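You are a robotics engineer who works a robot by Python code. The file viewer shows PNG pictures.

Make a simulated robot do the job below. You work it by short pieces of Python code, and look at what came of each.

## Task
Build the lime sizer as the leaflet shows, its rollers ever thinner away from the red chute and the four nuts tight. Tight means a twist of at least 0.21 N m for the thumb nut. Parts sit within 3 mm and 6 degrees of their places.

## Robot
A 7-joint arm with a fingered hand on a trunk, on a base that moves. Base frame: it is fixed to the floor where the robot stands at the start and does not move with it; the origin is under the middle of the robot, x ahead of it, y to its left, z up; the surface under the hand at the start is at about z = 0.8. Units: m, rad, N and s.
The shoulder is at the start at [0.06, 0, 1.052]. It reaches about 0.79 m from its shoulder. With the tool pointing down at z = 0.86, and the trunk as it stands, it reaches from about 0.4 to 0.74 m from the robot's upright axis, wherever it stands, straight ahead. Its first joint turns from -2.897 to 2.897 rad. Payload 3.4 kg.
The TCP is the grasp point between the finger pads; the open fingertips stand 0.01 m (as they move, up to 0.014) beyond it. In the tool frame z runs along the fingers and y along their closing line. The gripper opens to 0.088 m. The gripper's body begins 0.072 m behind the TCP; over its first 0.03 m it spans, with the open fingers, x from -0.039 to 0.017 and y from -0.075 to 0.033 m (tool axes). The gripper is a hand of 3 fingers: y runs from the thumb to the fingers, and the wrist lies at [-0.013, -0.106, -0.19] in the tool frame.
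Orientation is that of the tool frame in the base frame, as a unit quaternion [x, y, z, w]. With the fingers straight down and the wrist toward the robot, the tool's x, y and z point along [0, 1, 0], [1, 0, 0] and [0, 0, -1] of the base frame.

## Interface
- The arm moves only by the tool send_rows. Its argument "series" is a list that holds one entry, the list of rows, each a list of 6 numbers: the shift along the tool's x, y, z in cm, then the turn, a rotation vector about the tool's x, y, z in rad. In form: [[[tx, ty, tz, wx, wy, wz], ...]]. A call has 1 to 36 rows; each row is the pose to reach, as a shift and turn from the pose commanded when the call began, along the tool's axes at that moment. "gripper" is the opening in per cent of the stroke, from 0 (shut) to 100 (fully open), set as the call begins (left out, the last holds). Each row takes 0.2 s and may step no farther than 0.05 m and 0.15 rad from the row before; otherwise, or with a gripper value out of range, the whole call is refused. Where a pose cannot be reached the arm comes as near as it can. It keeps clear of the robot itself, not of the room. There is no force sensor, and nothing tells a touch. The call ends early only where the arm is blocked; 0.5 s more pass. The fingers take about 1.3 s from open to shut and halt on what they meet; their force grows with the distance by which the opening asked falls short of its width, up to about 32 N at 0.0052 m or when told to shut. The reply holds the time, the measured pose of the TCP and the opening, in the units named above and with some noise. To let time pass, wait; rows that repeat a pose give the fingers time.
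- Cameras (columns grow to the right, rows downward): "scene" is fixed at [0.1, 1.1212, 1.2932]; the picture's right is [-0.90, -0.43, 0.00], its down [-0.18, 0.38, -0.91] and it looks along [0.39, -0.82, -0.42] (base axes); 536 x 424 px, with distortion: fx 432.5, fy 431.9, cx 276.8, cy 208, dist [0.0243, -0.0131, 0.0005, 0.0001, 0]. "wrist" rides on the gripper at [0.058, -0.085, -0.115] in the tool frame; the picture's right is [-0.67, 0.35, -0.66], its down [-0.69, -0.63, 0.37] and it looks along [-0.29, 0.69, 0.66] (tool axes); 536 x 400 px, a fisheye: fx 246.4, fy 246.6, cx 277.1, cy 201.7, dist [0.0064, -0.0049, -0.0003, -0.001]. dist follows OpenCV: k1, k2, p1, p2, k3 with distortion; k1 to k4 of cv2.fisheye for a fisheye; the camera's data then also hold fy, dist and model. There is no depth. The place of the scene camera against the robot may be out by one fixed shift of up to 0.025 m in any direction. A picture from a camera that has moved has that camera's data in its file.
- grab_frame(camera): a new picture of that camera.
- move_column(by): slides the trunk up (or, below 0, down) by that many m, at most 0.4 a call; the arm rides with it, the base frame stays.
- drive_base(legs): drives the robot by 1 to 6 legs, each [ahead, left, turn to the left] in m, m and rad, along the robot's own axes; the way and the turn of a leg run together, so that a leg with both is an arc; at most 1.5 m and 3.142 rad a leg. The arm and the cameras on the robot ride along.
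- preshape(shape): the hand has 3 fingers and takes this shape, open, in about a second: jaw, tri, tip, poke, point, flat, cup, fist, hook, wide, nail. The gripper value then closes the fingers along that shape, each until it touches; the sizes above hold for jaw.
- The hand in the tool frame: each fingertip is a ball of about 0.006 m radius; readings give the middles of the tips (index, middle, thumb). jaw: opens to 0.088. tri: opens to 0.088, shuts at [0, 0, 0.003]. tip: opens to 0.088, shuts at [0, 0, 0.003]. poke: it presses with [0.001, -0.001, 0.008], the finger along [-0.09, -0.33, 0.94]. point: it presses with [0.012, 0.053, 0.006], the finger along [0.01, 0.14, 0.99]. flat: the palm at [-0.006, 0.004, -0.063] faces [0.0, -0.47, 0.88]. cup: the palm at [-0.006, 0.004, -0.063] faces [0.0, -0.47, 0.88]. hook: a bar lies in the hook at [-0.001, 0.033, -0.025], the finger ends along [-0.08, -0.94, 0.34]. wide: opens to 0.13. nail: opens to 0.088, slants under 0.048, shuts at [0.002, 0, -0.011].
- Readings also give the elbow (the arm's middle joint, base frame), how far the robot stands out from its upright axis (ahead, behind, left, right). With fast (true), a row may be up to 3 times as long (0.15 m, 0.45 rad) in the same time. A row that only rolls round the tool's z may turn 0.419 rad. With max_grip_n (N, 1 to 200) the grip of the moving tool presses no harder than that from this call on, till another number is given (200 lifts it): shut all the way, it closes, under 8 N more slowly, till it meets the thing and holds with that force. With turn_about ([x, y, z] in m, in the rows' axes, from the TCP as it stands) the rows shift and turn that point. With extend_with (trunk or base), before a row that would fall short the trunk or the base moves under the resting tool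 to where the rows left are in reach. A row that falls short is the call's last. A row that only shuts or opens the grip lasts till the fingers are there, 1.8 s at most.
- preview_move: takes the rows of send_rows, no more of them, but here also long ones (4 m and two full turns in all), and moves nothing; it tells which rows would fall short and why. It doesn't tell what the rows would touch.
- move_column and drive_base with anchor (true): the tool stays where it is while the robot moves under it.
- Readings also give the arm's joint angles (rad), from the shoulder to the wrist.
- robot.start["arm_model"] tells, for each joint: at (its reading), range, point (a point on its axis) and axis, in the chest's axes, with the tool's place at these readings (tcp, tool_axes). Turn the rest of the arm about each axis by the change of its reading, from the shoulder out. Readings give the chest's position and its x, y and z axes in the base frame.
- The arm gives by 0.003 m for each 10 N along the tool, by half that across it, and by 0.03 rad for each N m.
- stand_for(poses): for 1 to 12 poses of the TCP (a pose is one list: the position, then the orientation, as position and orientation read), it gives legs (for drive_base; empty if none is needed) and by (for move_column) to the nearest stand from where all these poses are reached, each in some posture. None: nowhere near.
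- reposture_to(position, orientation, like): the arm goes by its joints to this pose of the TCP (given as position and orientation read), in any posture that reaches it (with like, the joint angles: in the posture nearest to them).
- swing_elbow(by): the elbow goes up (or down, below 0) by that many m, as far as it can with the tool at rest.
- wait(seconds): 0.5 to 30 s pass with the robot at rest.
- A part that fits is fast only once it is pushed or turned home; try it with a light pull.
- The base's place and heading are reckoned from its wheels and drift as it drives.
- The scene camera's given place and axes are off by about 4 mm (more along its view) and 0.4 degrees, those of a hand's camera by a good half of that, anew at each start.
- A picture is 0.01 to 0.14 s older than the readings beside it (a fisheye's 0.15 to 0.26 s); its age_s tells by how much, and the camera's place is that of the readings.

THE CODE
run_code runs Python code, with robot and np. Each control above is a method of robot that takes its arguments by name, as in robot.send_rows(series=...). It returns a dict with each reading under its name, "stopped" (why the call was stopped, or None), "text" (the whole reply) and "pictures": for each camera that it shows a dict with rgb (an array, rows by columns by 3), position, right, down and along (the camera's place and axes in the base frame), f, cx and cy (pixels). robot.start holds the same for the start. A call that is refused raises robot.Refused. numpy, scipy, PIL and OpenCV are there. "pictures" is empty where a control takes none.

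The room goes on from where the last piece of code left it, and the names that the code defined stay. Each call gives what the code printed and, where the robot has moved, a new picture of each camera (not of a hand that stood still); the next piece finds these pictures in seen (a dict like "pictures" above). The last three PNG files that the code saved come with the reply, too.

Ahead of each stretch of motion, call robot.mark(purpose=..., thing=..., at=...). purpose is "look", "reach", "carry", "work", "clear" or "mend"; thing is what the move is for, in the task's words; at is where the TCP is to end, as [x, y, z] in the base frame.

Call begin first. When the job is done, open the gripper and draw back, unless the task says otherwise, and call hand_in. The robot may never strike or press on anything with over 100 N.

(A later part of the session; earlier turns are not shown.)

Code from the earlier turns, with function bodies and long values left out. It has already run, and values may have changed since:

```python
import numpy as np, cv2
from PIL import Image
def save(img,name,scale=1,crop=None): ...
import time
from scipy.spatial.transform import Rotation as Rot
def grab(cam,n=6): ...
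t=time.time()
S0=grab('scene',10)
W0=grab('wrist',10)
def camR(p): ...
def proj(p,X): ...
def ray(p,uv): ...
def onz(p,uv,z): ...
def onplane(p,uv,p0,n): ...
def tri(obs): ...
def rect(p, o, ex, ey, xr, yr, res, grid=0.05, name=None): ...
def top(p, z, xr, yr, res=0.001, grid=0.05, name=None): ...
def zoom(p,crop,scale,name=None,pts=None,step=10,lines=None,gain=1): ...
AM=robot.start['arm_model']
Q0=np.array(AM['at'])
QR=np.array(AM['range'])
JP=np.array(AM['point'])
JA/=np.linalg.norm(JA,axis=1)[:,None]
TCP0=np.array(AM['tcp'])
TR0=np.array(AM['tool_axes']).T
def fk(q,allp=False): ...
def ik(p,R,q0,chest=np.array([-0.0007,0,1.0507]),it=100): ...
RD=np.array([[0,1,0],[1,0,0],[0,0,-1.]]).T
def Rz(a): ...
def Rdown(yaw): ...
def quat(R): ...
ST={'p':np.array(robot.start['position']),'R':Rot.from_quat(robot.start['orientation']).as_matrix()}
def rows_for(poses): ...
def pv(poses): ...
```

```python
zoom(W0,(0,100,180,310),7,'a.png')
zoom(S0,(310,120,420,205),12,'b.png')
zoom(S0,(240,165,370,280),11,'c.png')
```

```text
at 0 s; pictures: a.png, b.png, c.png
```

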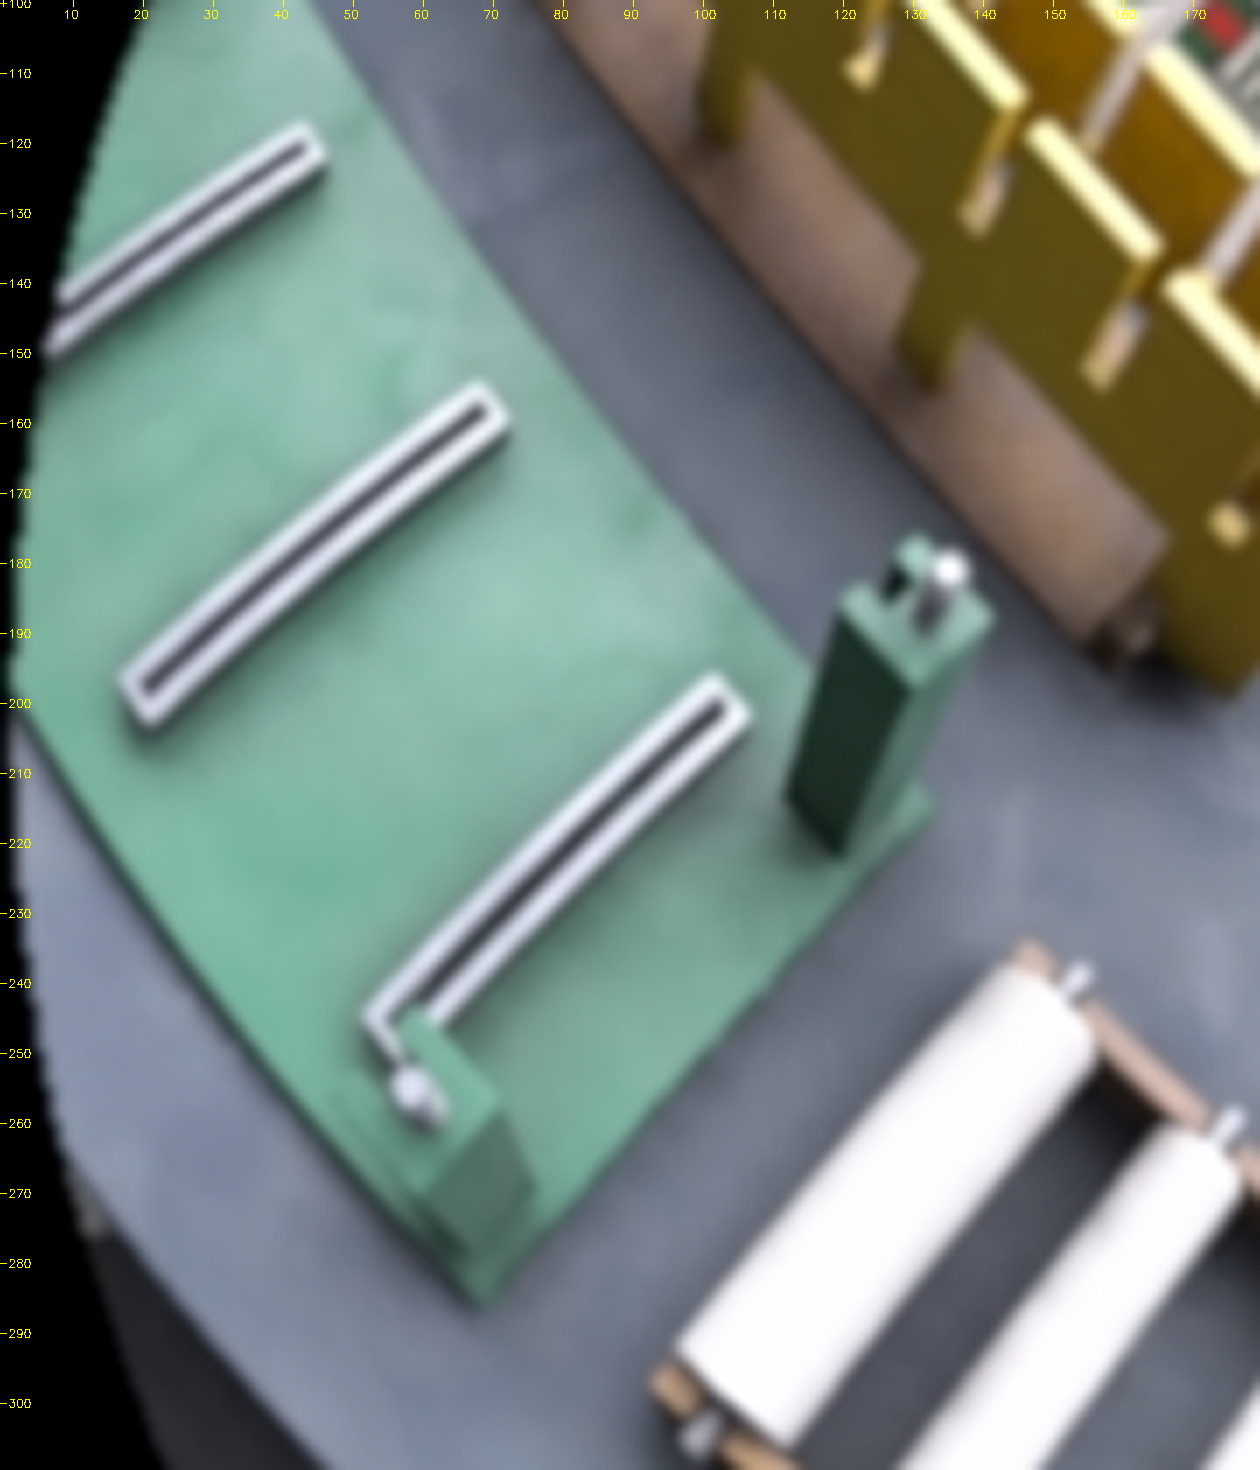

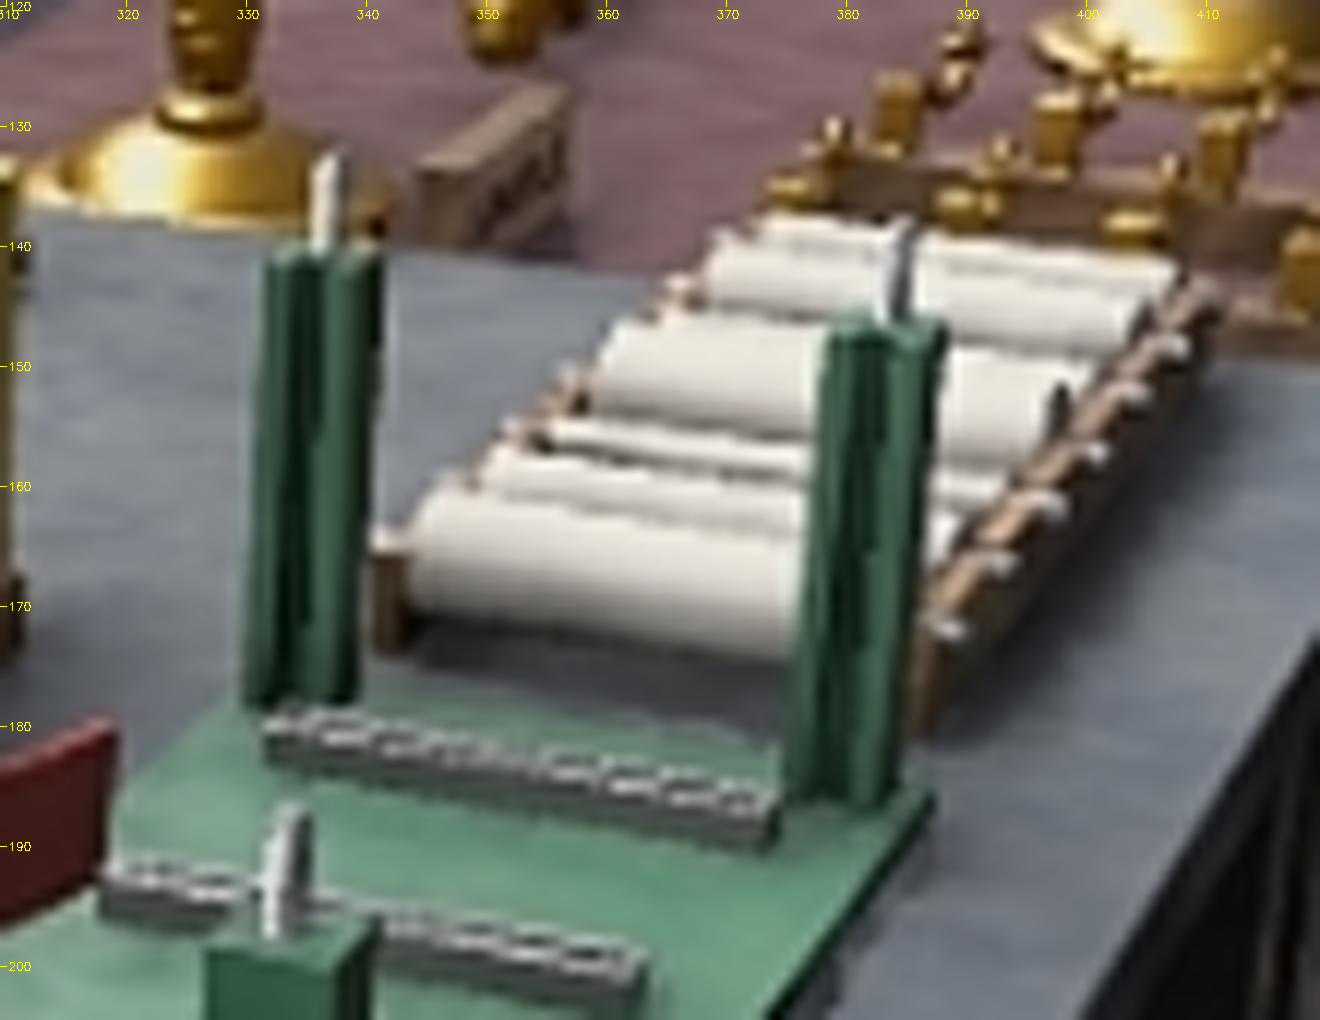

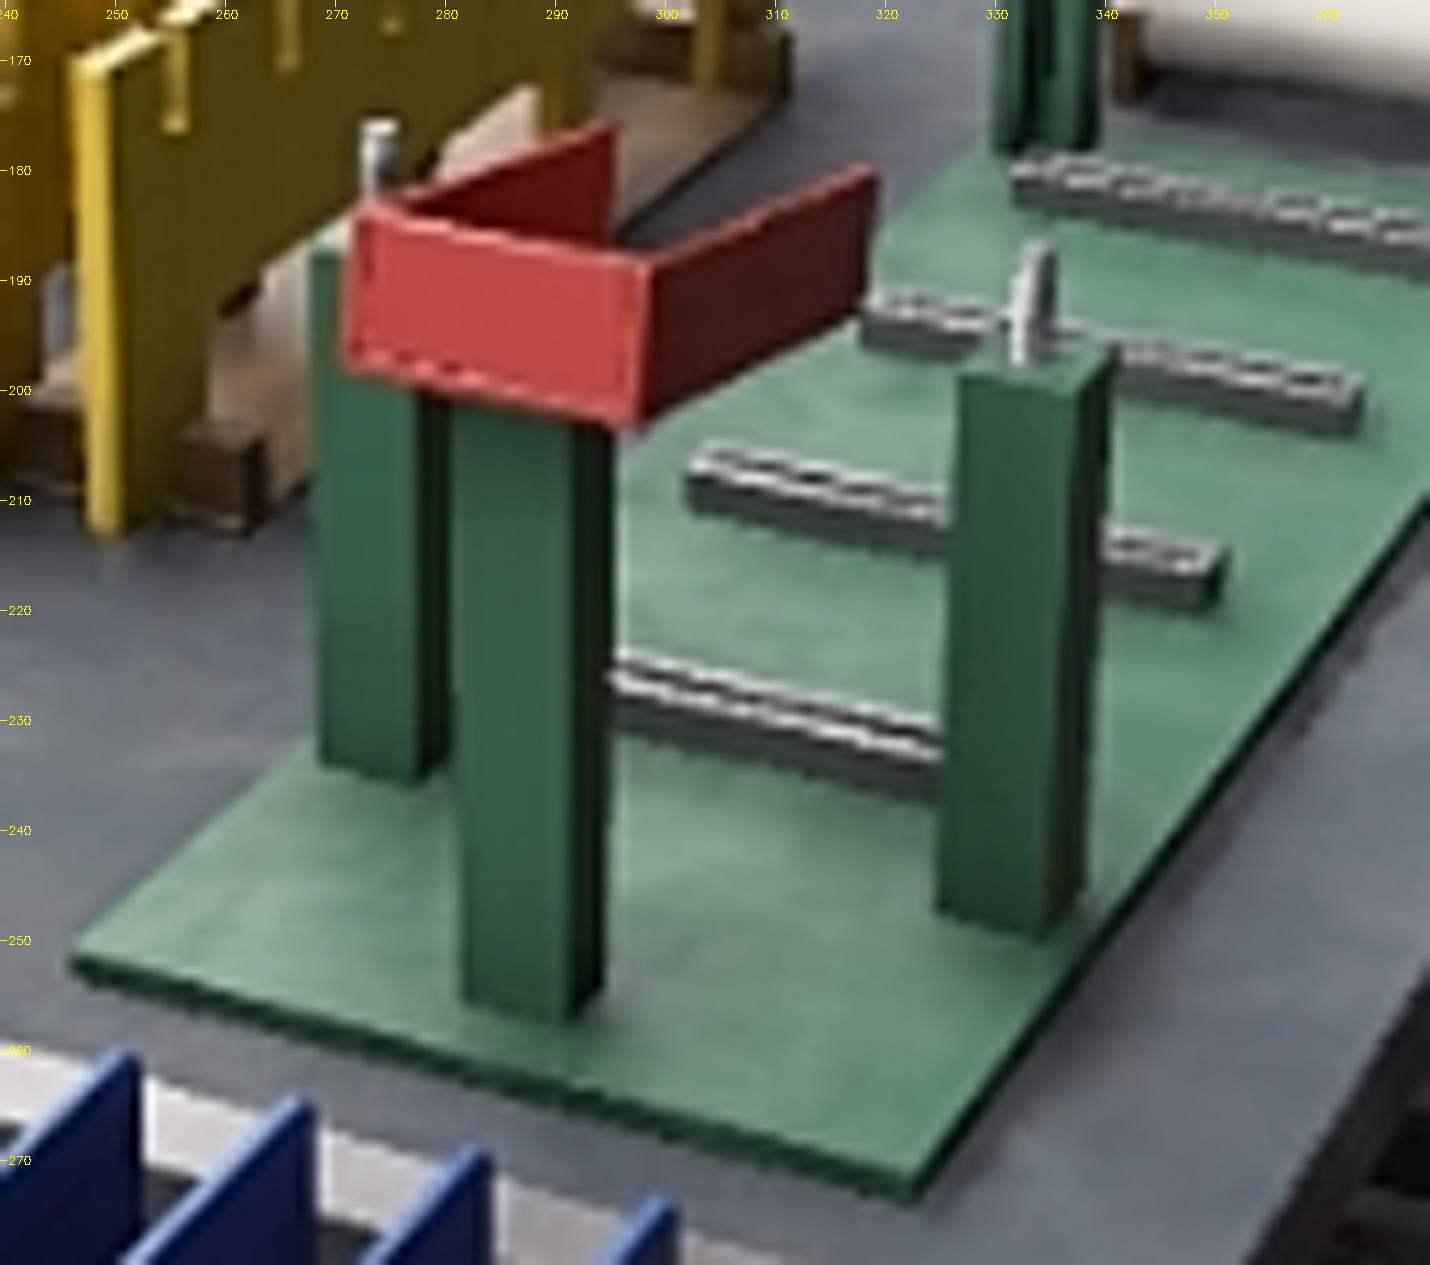

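```python
from scipy.spatial.transform import Slerp
LOG=[]
def upd(r):
    ST['mp']=np.array(r['position']);ST['mR']=Rot.from_quat(r['orientation']).as_matrix();ST['r']={k:v for k,v in r.items() if k not in('pictures',)}
    ST['q']=np.array(r['joint angles']);LOG.append(ST['r'])
def show(r=None):
    r=r or ST['r']
    print('t',r['time_s'],'stopped',r['stopped'],'pos',r['position'],'cmd',np.round(ST['p'],4),'dp mm',np.round(1000*(ST['mp']-ST['p']),1),'drot deg',np.round(np.degrees(Rot.from_matrix(ST['mR']@ST['R'].T).as_rotvec()),2),'gap',r['finger_gap'],'\n q',r['joint angles'],'base',r['robot x, y, heading'],'chest',r['chest position'])
def path(wps,v=0.04,w=0.12,blend=0.03,ease=True):
    # wps: list of (p,R) or (p,R,v); rounded corners, speed limit per row
    P=[ST['p']]+[np.array(a[0],float) for a in wps];Rs=[ST['R']]
    for a in wps: Rs.append(Rs[-1] if a[1] is None else a[1])
    dense=[];dt=[]
    for i,a in enumerate(wps):
        vv=a[2] if len(a)>2 else v
        ang=Rot.from_matrix(Rs[i].T@Rs[i+1]).as_rotvec()
        T=max(np.linalg.norm(P[i+1]-P[i])/vv,np.linalg.norm(ang)/w,1e-3);n=max(2,int(T*20))
        for k in range(1,n+1):
            dense.append((P[i]+(P[i+1]-P[i])*k/n,Rs[i]@Rot.from_rotvec(ang*k/n).as_matrix()));dt.append(T/n)
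    tt=np.cumsum(dt);T=tt[-1]
    pad=1.0 if(ease and T>2) else 0
    N=max(1,int(np.ceil(T+pad-1e-6)))
    s=np.arange(1,N+1)/N
    if pad:
        sp=np.ones(N);sp[0]=sp[-1]=0.5;s=np.cumsum(sp)/sp.sum()
    idx=[min(len(tt)-1,int(np.argmin(np.abs(tt-x*T)))) for x in s];idx[-1]=len(tt)-1
    return [dense[i] for i in idx]
def send(poses,grip=None,quiet=False,**kw):
    for s in range(0,len(poses),36):
        ch=poses[s:s+36]
        a=dict(series=[rows_for(ch)],**kw)
        if grip is not None and s==0:a['gripper']=float(grip)
        r=robot.send_rows(**a);upd(r)
        ST['p'],ST['R']=np.array(ch[-1][0],float),ch[-1][1]
        if r['stopped']:
            print('STOPPED',r['text']);ST['p'],ST['R']=ST['mp'].copy(),ST['mR'].copy();break
    if not quiet: show()
    return r
def go(wps,grip=None,v=0.04,w=0.12,quiet=False,**kw):
    return send(path(wps,v,w),grip,quiet,**kw)
def G(m): return float(np.clip(100*m/0.088,0,100))
robot.mark(purpose='reach',thing='blue divider',at=[0.35,0.6,0.86])
r=go([([0.41,0.05,1.12],Rdown(0))])
print(r['text'])
W1=grab('wrist',6);S1=grab('scene',2)
print(W1['position'],ST['mp']+ST['mR']@[0.058,-0.085,-0.115])
save(W1['rgb'],'a.png',3)
```

```text
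t 3.0 stopped None pos [0.4119, 0.0472, 1.1192] cmd [0.41 0.05 1.12] dp mm [ 1.9 -2.8 -0.8] drot deg [-0.08 -0.08  0.  ] gap 0.0877 
 q [0.499, -0.438, 0.471, 2.047, 0.26, 0.848, -0.11] base [0.0002, -0.0042, 0.004] chest [-0.0008, 0.0003, 1.0511]
time_s: 3.0
position: [0.4119, 0.0472, 1.1192]
orientation: [0.707, 0.707, 0.0, 0.001]
finger_gap: 0.0877
shape: jaw
fingertips: [[0.0046, 0.0486, 0.0019], [-0.0093, 0.0506, 0.0033], [-0.0003, -0.0498, 0.0016]]
joint angles: [0.499, -0.438, 0.471, 2.047, 0.26, 0.848, -0.11]
elbow: [-0.0029, 0.0534, 1.3019]
joints allow a turn about the tool's z of: [0.349, -2.443]
trunk travel left (down, up): [-0.525, 0.065]
robot x, y, heading: [0.0002, -0.0042, 0.004]
stands out: [0.476, 0.245, 0.237, 0.237]
chest position: [-0.0008, 0.0003, 1.0511]
chest axes: [[1.0, 0.0, 0.0007], [0.0, 1.0, -0.0007], [-0.0007, 0.0007, 1.0]]
[0.3267 0.1059 1.2344] [0.3267 0.1054 1.234 ]
at 3 s; pictures: scene, wrist, a.png
```

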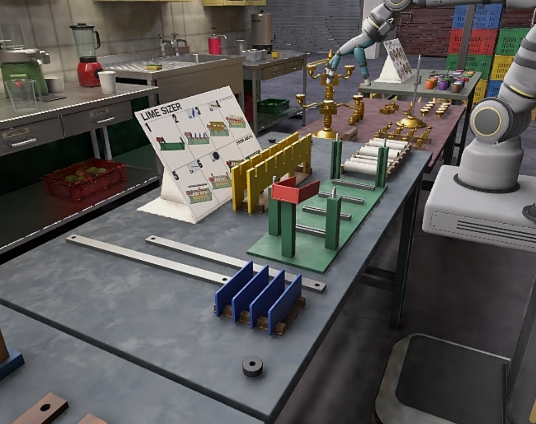

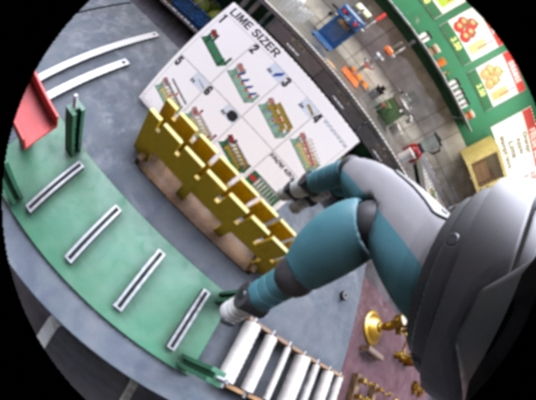

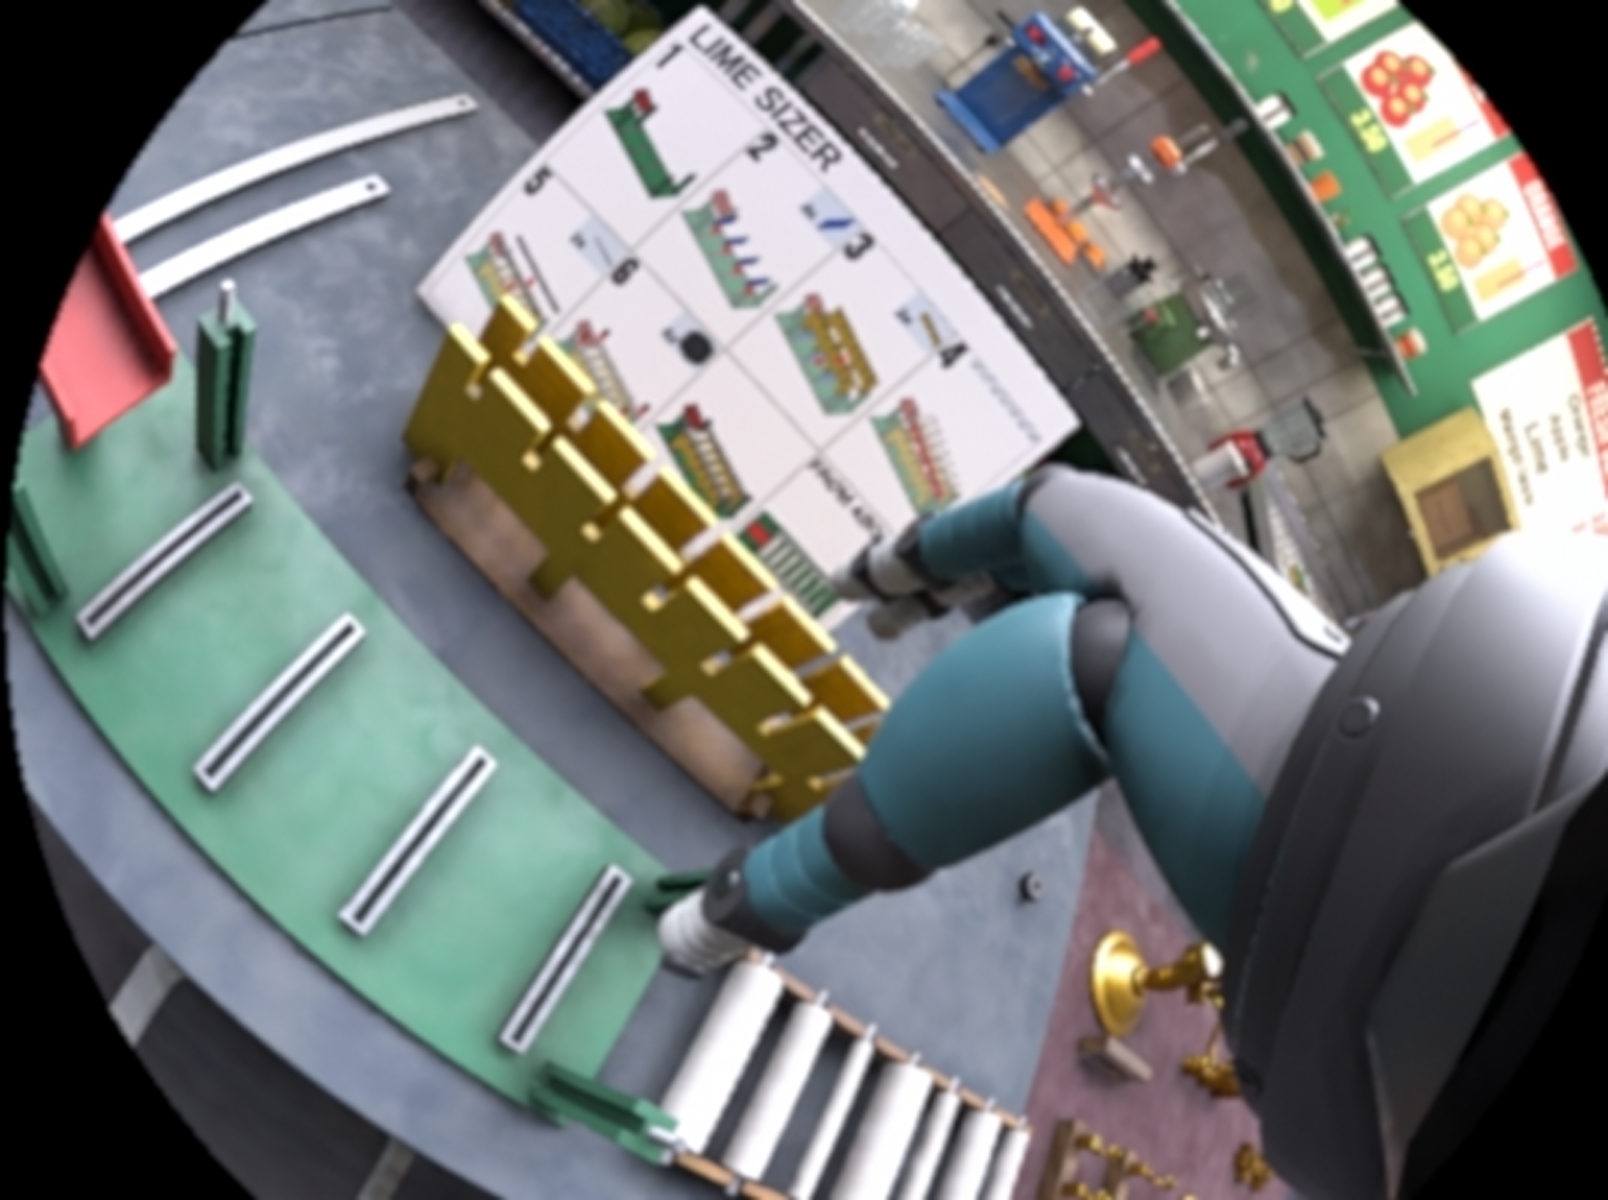

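```python
ST['p']=ST['mp'].copy()
top(W1,0.8,(0.2,1.05),(-0.55,0.8),0.001,name='a.png')
c=[(235.5,1.5),(360,139),(139,98)]
TR,e=tri([(W0,(282,58.5)),(W1,(360,139))]);print(TR,e)
BL=onz(W1,(139,98),0.803);print(BL)
ey=np.array([0,-1,0.]);ey=Rz(np.radians(-1.3))@ey
up=TR-BL;up-=ey*(up@ey);L=np.linalg.norm(up);up/=L;print(L,(TR-BL)@ey,up)
a=rect(W1,BL,ey,up,(-0.01,0.42),(L+0.01,-0.01),0.0003,0,'b.png')
a=rect(W0,BL,ey,up,(-0.01,0.42),(L+0.01,-0.01),0.0003,0,'c.png')
```

```text
[ 0.8403 -0.0718  1.0649] [array([ 0.1, -0.1]), array([-0.1,  0.1])]
[0.6939 0.3454 0.803 ]
0.3048127810275049 0.41385816333075137 [ 0.5113 -0.0116  0.8593]
at 3 s; pictures: a.png, b.png, c.png
```

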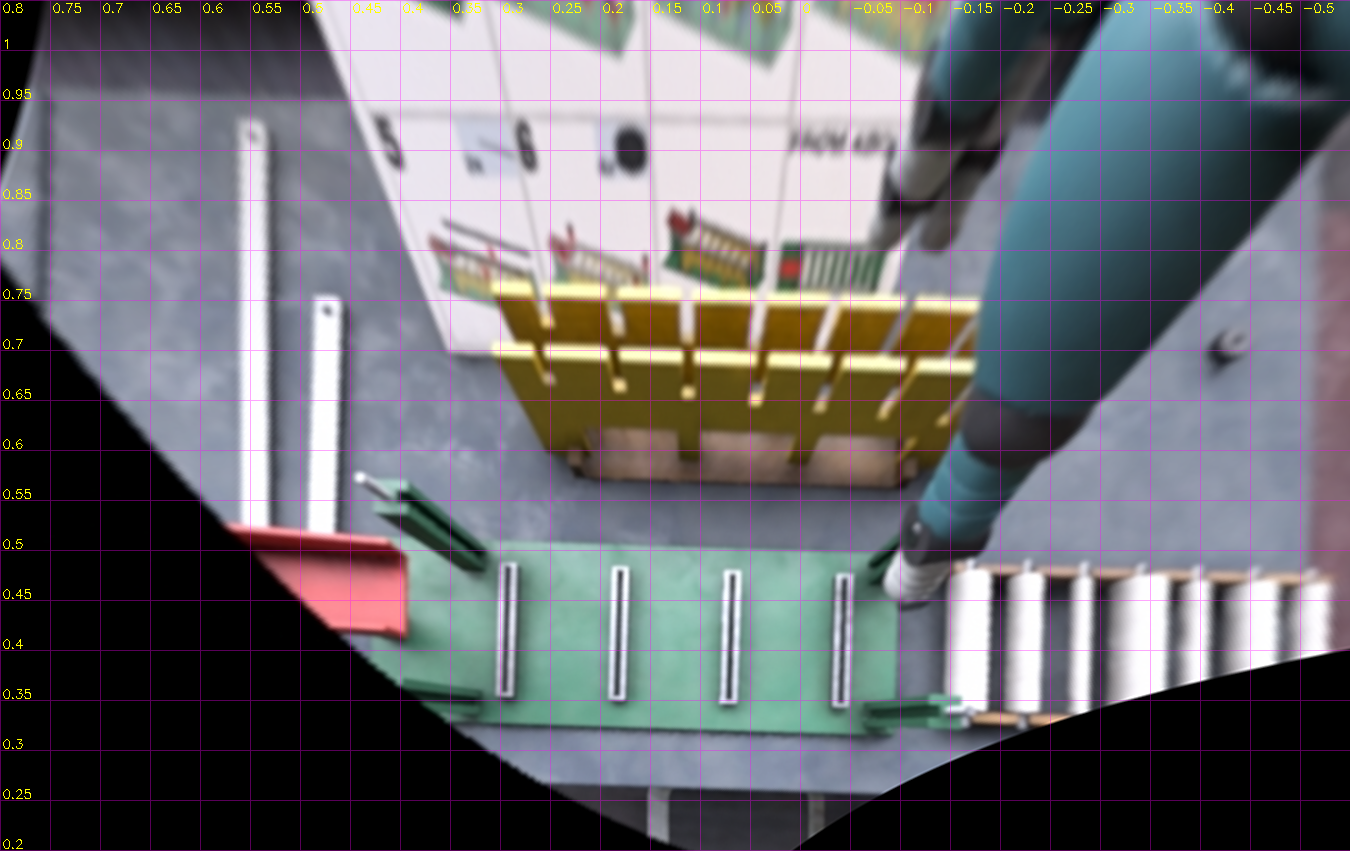

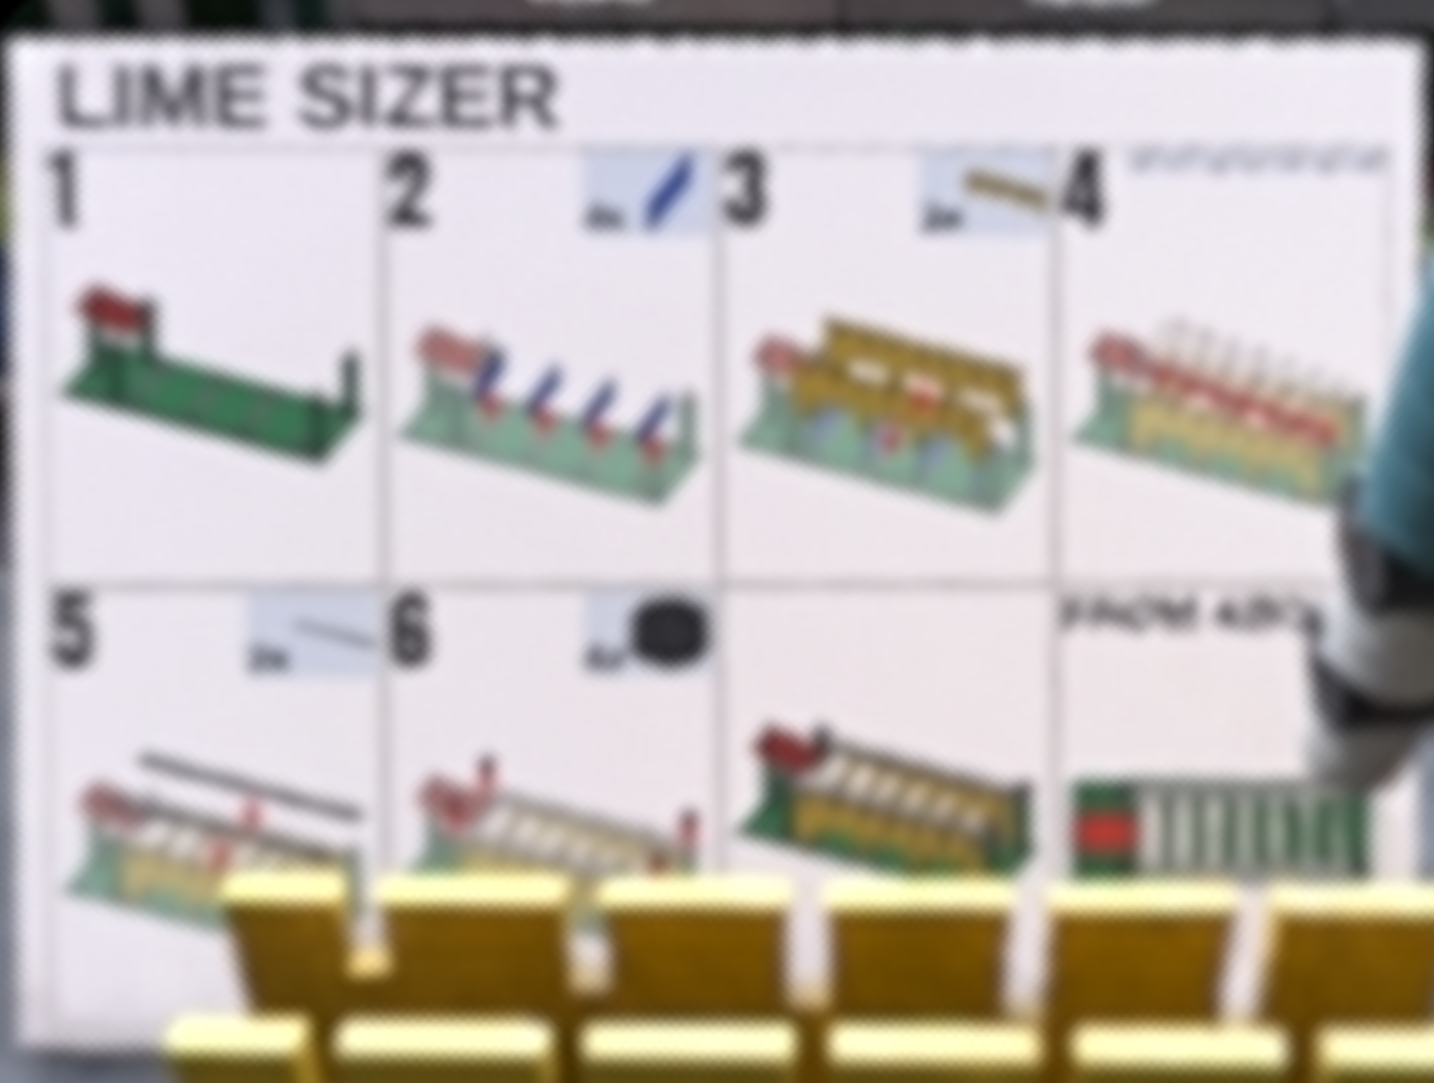

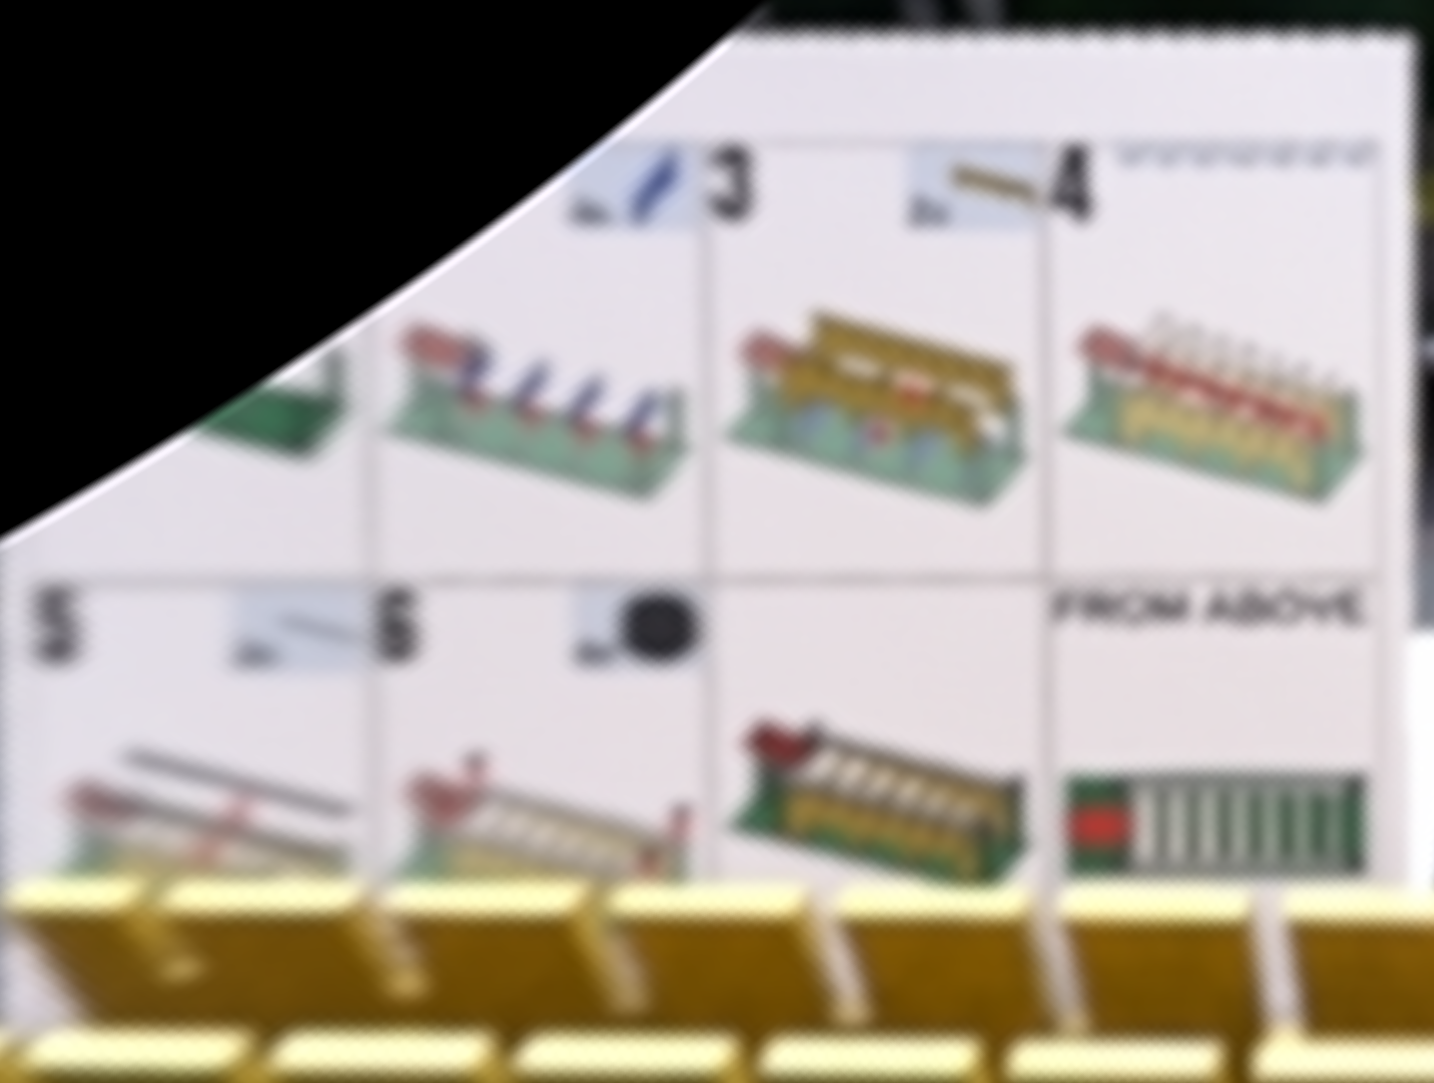

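```python
print('leg',onz(S0,(396,327),0.0))
for z in (0.05,0.1,0.15,0.2): print('base',z,onz(S0,(412,334),z),onz(S0,(379,395),z),onz(S0,(395,345),z))
for z in (0.7,0.75,0.8,0.85): print('chest',z,onz(S0,(423,229),z),onz(S0,(425,208),z),onz(S0,(443,166),z))
r=robot.stand_for(poses=[list(p)+quat(Rdown(y)) for p,y in [([.35,.6,.85],0),([.47,.6,.85],0),([.42,.3,.86],90),([.41,-.03,.86],-90),([.635,.065,.93],0),([.635,.065,1.06],0),([.34,.13,1.07],0)]]);print(r['text'])
def reach(p,R,base=(0,0,0),h=1.0507,seeds=None):
    Rb=Rz(base[2]);pl=Rb.T@(np.array(p)-[base[0],base[1],0]);Rl=Rb.T@R
    out=[]
    for q0 in seeds or [ST['q']]:
        q,e=ik(pl,Rl,q0,np.array([0,0,h]));out.append((np.round(q,2),round(e,4)))
    return out
for by in (0.25,0.3):
  for p,y in [([.35,.6,.85],0),([.47,.6,.85],0),([.42,.3,.86],90),([.42,.19,.86],90),([.42,.19,.86],-90),([.41,.08,.86],-90),([.41,-.03,.86],-90),([.41,-.03,.86],90),([.635,.065,.93],0),([.635,.065,1.06],0),([.34,.13,1.07],0),([.34,.13,.93],0)]:
    print(by,p,y,reach(p,Rdown(y),(0,by,0)))
```

```text
leg [ 0.2815 -0.4836  0.    ]
base 0.05 [ 0.2055 -0.4067  0.05  ] [ 0.2552 -0.0357  0.05  ] [ 0.2558 -0.3104  0.05  ]
base 0.1 [ 0.2012 -0.3453  0.1   ] [0.249  0.0108 0.1   ] [ 0.2496 -0.2528  0.1   ]
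base 0.15 [ 0.197  -0.2838  0.15  ] [0.2427 0.0573 0.15  ] [ 0.2433 -0.1952  0.15  ]
base 0.2 [ 0.1927 -0.2224  0.2   ] [0.2365 0.1039 0.2   ] [ 0.237  -0.1377  0.2   ]
chest 0.7 [ 0.2005 -0.0829  0.7   ] [ 0.2175 -0.2373  0.7   ] [ 0.2138 -0.6923  0.7   ]
chest 0.75 [0.192  0.0186 0.75  ] [ 0.2076 -0.1228  0.75  ] [ 0.2042 -0.5394  0.75  ]
chest 0.8 [0.1836 0.1201 0.8   ] [ 0.1977 -0.0083  0.8   ] [ 0.1946 -0.3866  0.8   ]
chest 0.85 [0.1751 0.2216 0.85  ] [0.1878 0.1063 0.85  ] [ 0.185  -0.2337  0.85  ]
legs: [[0.225, 0.225, 0.0]]
by: -0.2
0.25 [0.35, 0.6, 0.85] 0 [(array([ 1.19, -0.9 ,  2.07,  1.93,  0.4 ,  0.43,  0.86]), np.float64(0.0))]
0.25 [0.47, 0.6, 0.85] 0 [(array([ 1.71, -0.93,  2.32,  1.57,  0.24,  0.44,  0.79]), np.float64(0.0))]
0.25 [0.42, 0.3, 0.86] 90 [(array([ 0.1 ,  0.48, -0.06,  1.97,  0.82,  1.  , -2.29]), np.float64(0.0))]
0.25 [0.42, 0.19, 0.86] 90 [(array([ 0.25,  0.58, -0.2 ,  1.82,  0.75,  1.2 , -2.45]), np.float64(0.0))]
0.25 [0.42, 0.19, 0.86] -90 [(array([ 1.99, -0.86,  1.95,  2.08,  0.2 ,  0.74,  1.52]), np.float64(0.0))]
0.25 [0.41, 0.08, 0.86] -90 [(array([ 2.34, -0.76,  2.02,  2.12,  0.06,  0.53,  1.38]), np.float64(0.0))]
0.25 [0.41, -0.03, 0.86] -90 [(array([ 2.84, -0.72,  2.22,  1.95, -0.09,  0.42,  1.25]), np.float64(0.0))]
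0.25 [0.41, -0.03, 0.86] 90 [(array([ 0.63,  1.03, -0.36,  1.05,  0.69,  1.66, -2.61]), np.float64(0.0001))]
0.25 [0.635, 0.065, 0.93] 0 [(array([ 0.59,  0.81,  0.33,  1.18,  0.04,  0.58, -0.47]), np.float64(0.0))]
0.25 [0.635, 0.065, 1.06] 0 [(array([ 0.56,  0.73,  0.33,  0.89,  0.01,  0.94, -0.38]), np.float64(0.0001))]
0.25 [0.34, 0.13, 1.07] 0 [(array([ 0.45, -0.5 , -0.15,  2.29,  0.38,  0.83, -0.78]), np.float64(0.0))]
0.25 [0.34, 0.13, 0.93] 0 [(array([ 0.16, -0.25, -0.46,  2.57,  0.77,  0.38, -1.31]), np.float64(0.0033))]
0.3 [0.35, 0.6, 0.85] 0 [(array([ 1.15, -0.8 ,  2.03,  2.12,  0.4 ,  0.3 ,  0.78]), np.float64(0.0))]
0.3 [0.47, 0.6, 0.85] 0 [(array([ 1.74, -0.81,  2.33,  1.76,  0.2 ,  0.31,  0.72]), np.float64(0.0))]
0.3 [0.42, 0.3, 0.86] 90 [(array([ 0.17,  0.51, -0.13,  1.92,  0.79,  1.09, -2.37]), np.float64(0.0))]
0.3 [0.42, 0.19, 0.86] 90 [(array([ 0.32,  0.65, -0.25,  1.7 ,  0.72,  1.29, -2.5 ]), np.float64(0.0))]
0.3 [0.42, 0.19, 0.86] -90 [(array([ 2.14, -0.81,  1.98,  2.1 ,  0.14,  0.64,  1.45]), np.float64(0.0))]
0.3 [0.41, 0.08, 0.86] -90 [(array([ 2.56, -0.73,  2.1 ,  2.06, -0.01,  0.47,  1.32]), np.float64(0.0001))]
0.3 [0.41, -0.03, 0.86] -90 [(array([ 2.86, -0.96,  2.03,  1.83,  0.57,  0.47,  0.65]), np.float64(0.0001))]
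0.3 [0.41, -0.03, 0.86] 90 [(array([ 0.77,  1.27, -0.36,  0.59,  0.71,  1.85, -2.54]), np.float64(0.0))]
0.3 [0.635, 0.065, 0.93] 0 [(array([ 0.62,  0.91,  0.26,  1.  ,  0.16,  0.68, -0.62]), np.float64(0.0))]
0.3 [0.635, 0.065, 1.06] 0 [(array([ 0.57,  0.89,  0.25,  0.6 ,  0.09,  1.08, -0.49]), np.float64(0.0))]
0.3 [0.34, 0.13, 1.07] 0 [(array([ 0.45, -0.37, -0.29,  2.18,  0.42,  0.86, -0.95]), np.float64(0.0))]
0.3 [0.34, 0.13, 0.93] 0 [(array([ 0.15, -0.13, -0.65,  2.46,  0.89,  0.48, -1.54]), np.float64(0.0001))]
at 3 s; pictures: scene, wrist
```

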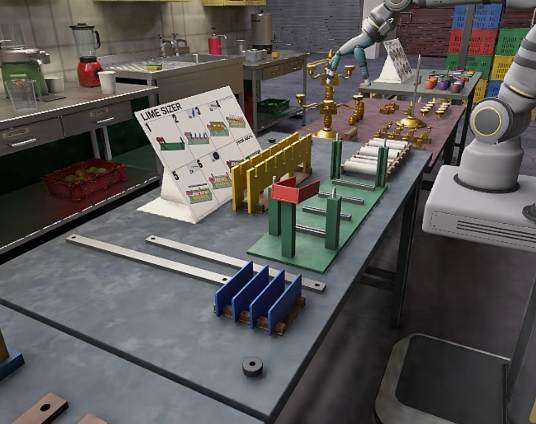

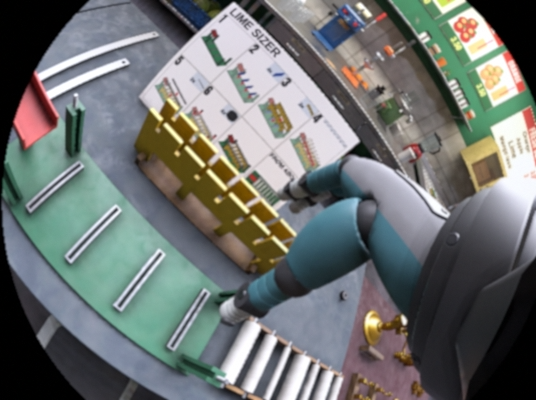

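```python
def drive(legs,**kw):
    r=robot.drive_base(legs=legs,**kw);upd(r);ST['p'],ST['R']=ST['mp'].copy(),ST['mR'].copy();show();return r
r=drive([[0,0.25,0]])
W2=grab('wrist',6);S2=grab('scene',2)
print(r['text'])
save(W2['rgb'],'a.png',3)
top(W2,0.8,(0.2,1.05),(-0.55,0.8),0.001,name='b.png')
```

```text
t 5.1 stopped None pos [0.4117, 0.2914, 1.1193] cmd [0.4117 0.2914 1.1193] dp mm [0. 0. 0.] drot deg [0. 0. 0.] gap 0.0877 
 q [0.497, -0.44, 0.471, 2.049, 0.26, 0.848, -0.11] base [0.0005, 0.243, -0.007] chest [-0.0012, 0.2467, 1.053]
time_s: 5.1
position: [0.4117, 0.2914, 1.1193]
orientation: [0.708, 0.706, 0.0, 0.001]
finger_gap: 0.0877
shape: jaw
fingertips: [[0.0046, 0.0486, 0.0019], [-0.0093, 0.0506, 0.0033], [-0.0003, -0.0498, 0.0016]]
joint angles: [0.497, -0.44, 0.471, 2.049, 0.26, 0.848, -0.11]
elbow: [-0.0056, 0.2958, 1.3028]
trunk travel left (down, up): [-0.525, 0.065]
robot x, y, heading: [0.0005, 0.243, -0.007]
stands out: [0.475, 0.245, 0.262, 0.262]
chest position: [-0.0012, 0.2467, 1.053]
chest axes: [[1.0, -0.0028, 0.0007], [0.0028, 1.0, -0.0009], [-0.0007, 0.0009, 1.0]]
at 5 s; pictures: scene, wrist, a.png, b.png
```

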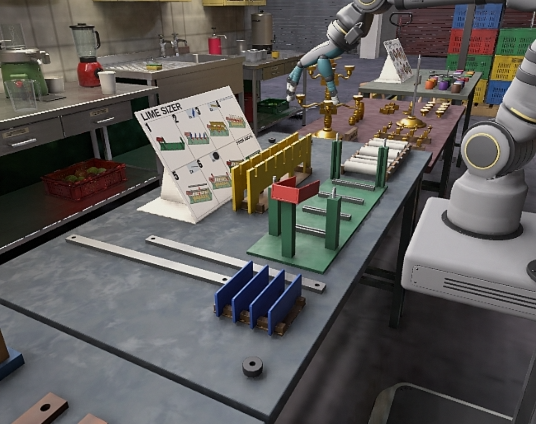

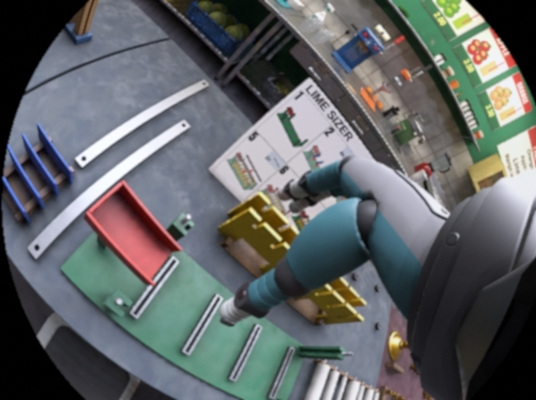

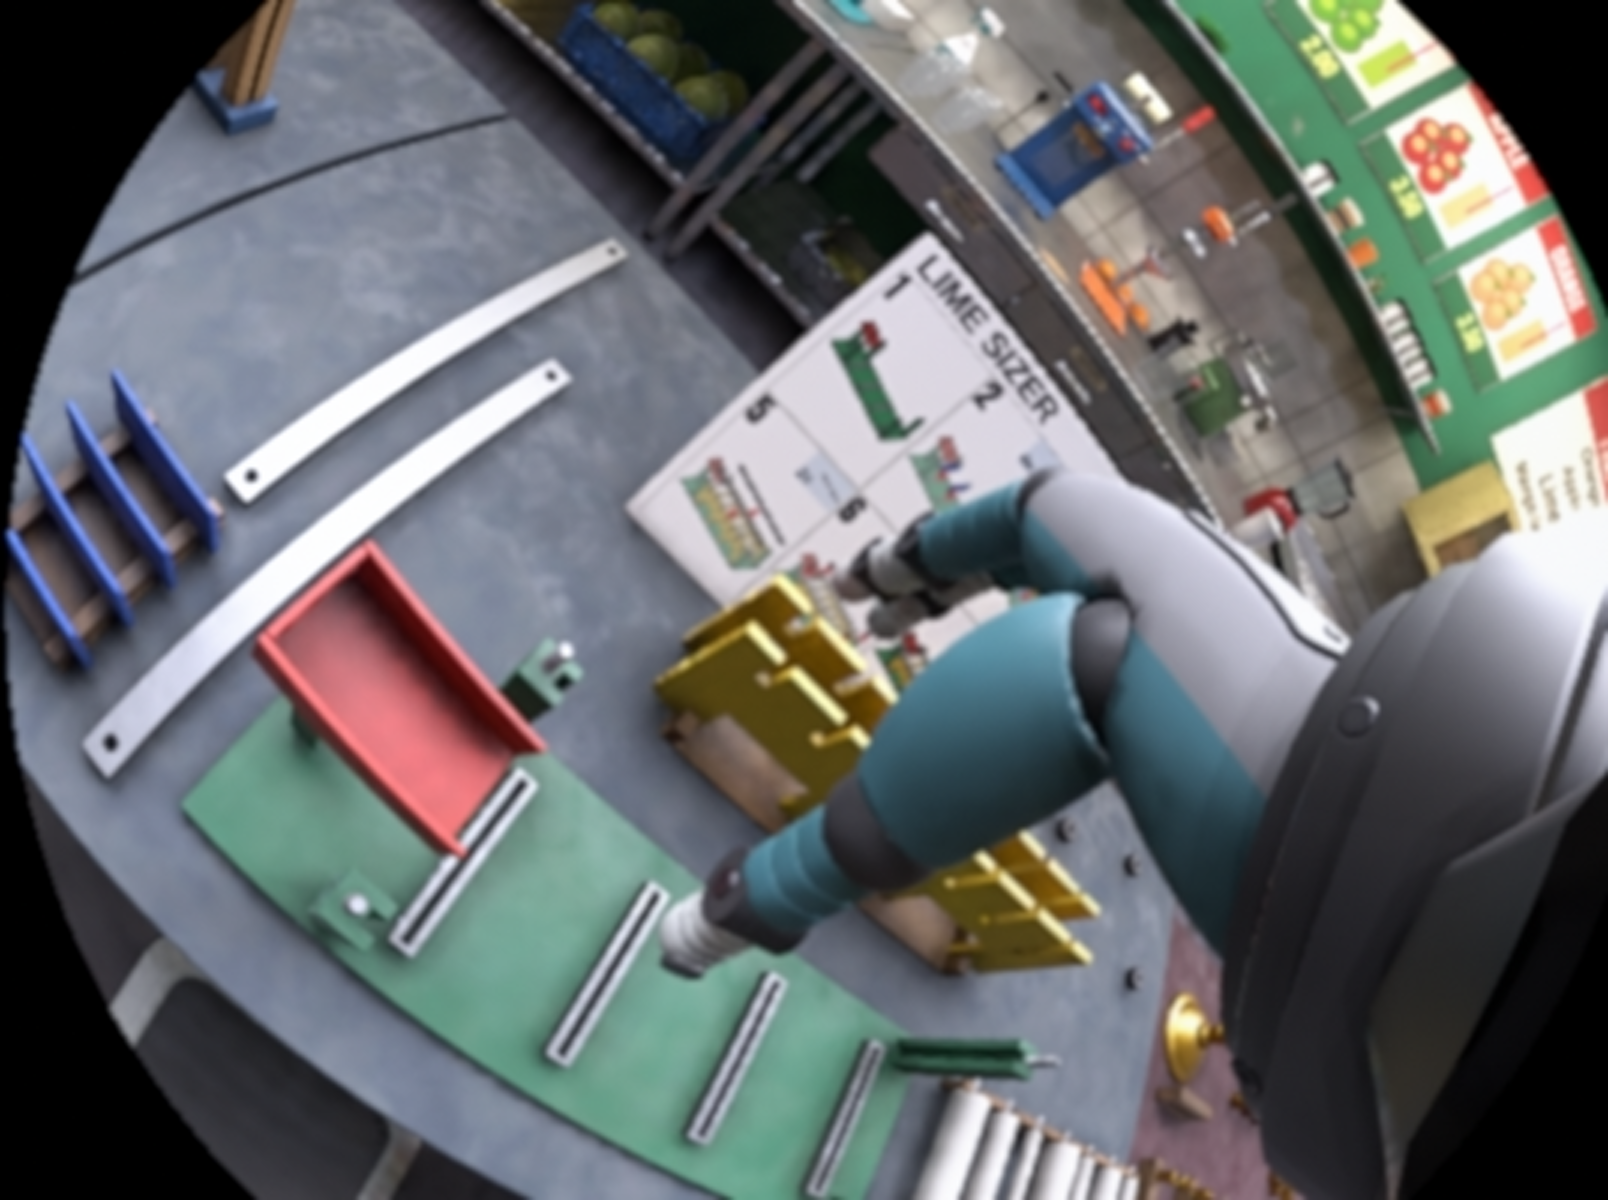

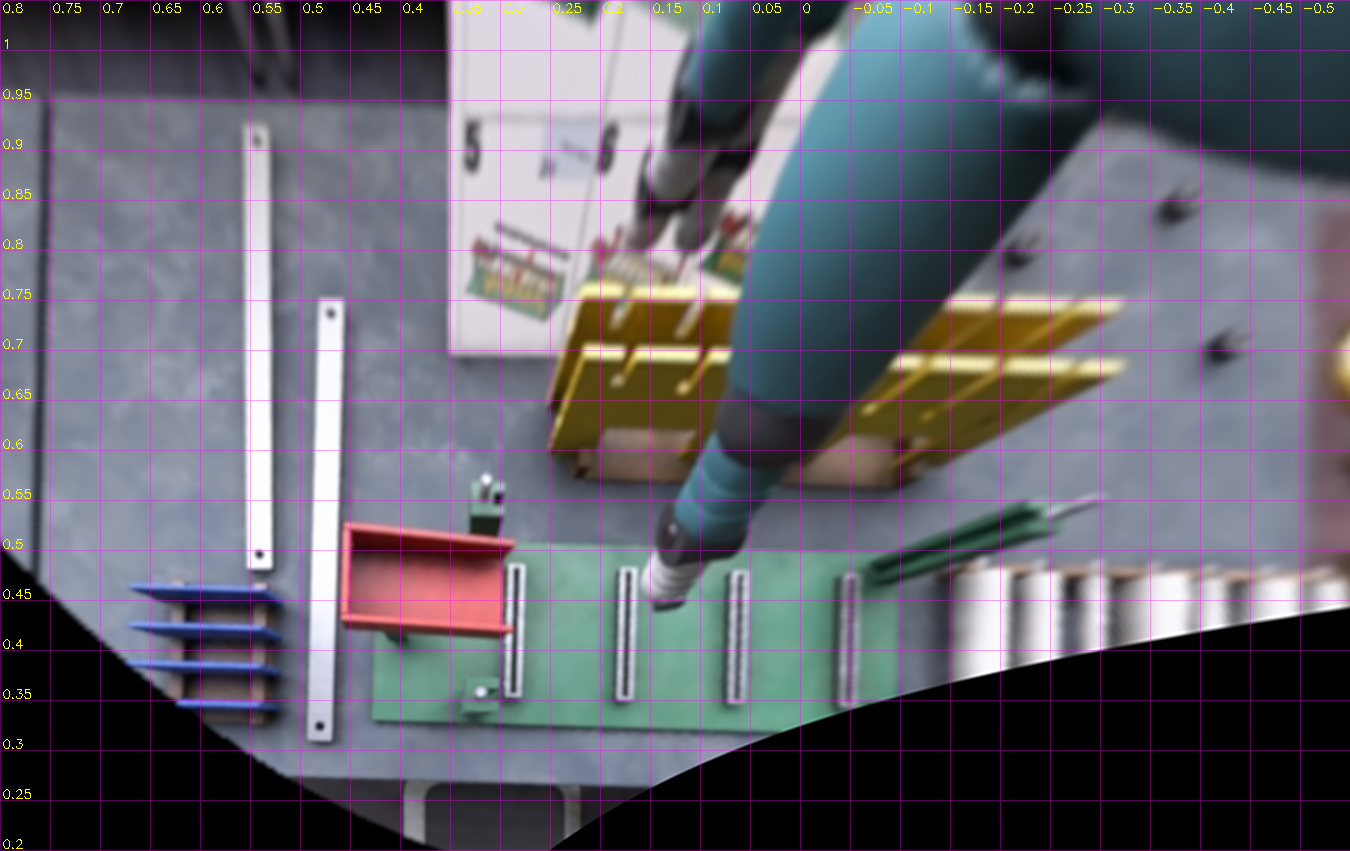

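```python
tgt=[([0.345,0.60,0.96],Rdown(-1.3))]
print(pv(path(tgt)))
r=go(tgt,grip=G(0.022))
W3=grab('wrist',6);S3=grab('scene',3)
print(r['text'])
save(W3['rgb'],'a.png',3);zoom(S3,(180,120,420,380),5,'b.png')
```

```text
every row is in reach
fingertips at the last pose, as now bent (base frame): [[0.394, 0.604, 0.959], [0.395, 0.59, 0.958], [0.295, 0.601, 0.96]]
t 7.7 stopped None pos [0.3456, 0.5999, 0.9593] cmd [0.345 0.6   0.96 ] dp mm [ 0.6 -0.1 -0.7] drot deg [-0.08 -0.08  0.17] gap 0.0202 
 q [1.175, -0.515, 2.087, 1.857, -0.182, 0.682, 1.192] base [0.0005, 0.2428, -0.007] chest [-0.0013, 0.2469, 1.0535]
time_s: 7.7
position: [0.3456, 0.5999, 0.9593]
orientation: [0.714, 0.7, 0.0, 0.001]
finger_gap: 0.0202
shape: jaw
fingertips: [[0.005, 0.0166, 0.0033], [-0.0082, 0.017, 0.0032], [0.0, -0.0178, 0.0034]]
joint angles: [1.175, -0.515, 2.087, 1.857, -0.182, 0.682, 1.192]
elbow: [0.0314, 0.3882, 1.2691]
joints allow a turn about the tool's z of: [0.0, -0.698]
trunk travel left (down, up): [-0.525, 0.065]
robot x, y, heading: [0.0005, 0.2428, -0.007]
stands out: [0.392, 0.245, 0.435, 0.262]
chest position: [-0.0013, 0.2469, 1.0535]
chest axes: [[1.0, -0.0028, 0.0008], [0.0028, 1.0, -0.0012], [-0.0008, 0.0012, 1.0]]
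at 8 s; pictures: scene, wrist, a.png, b.png
```

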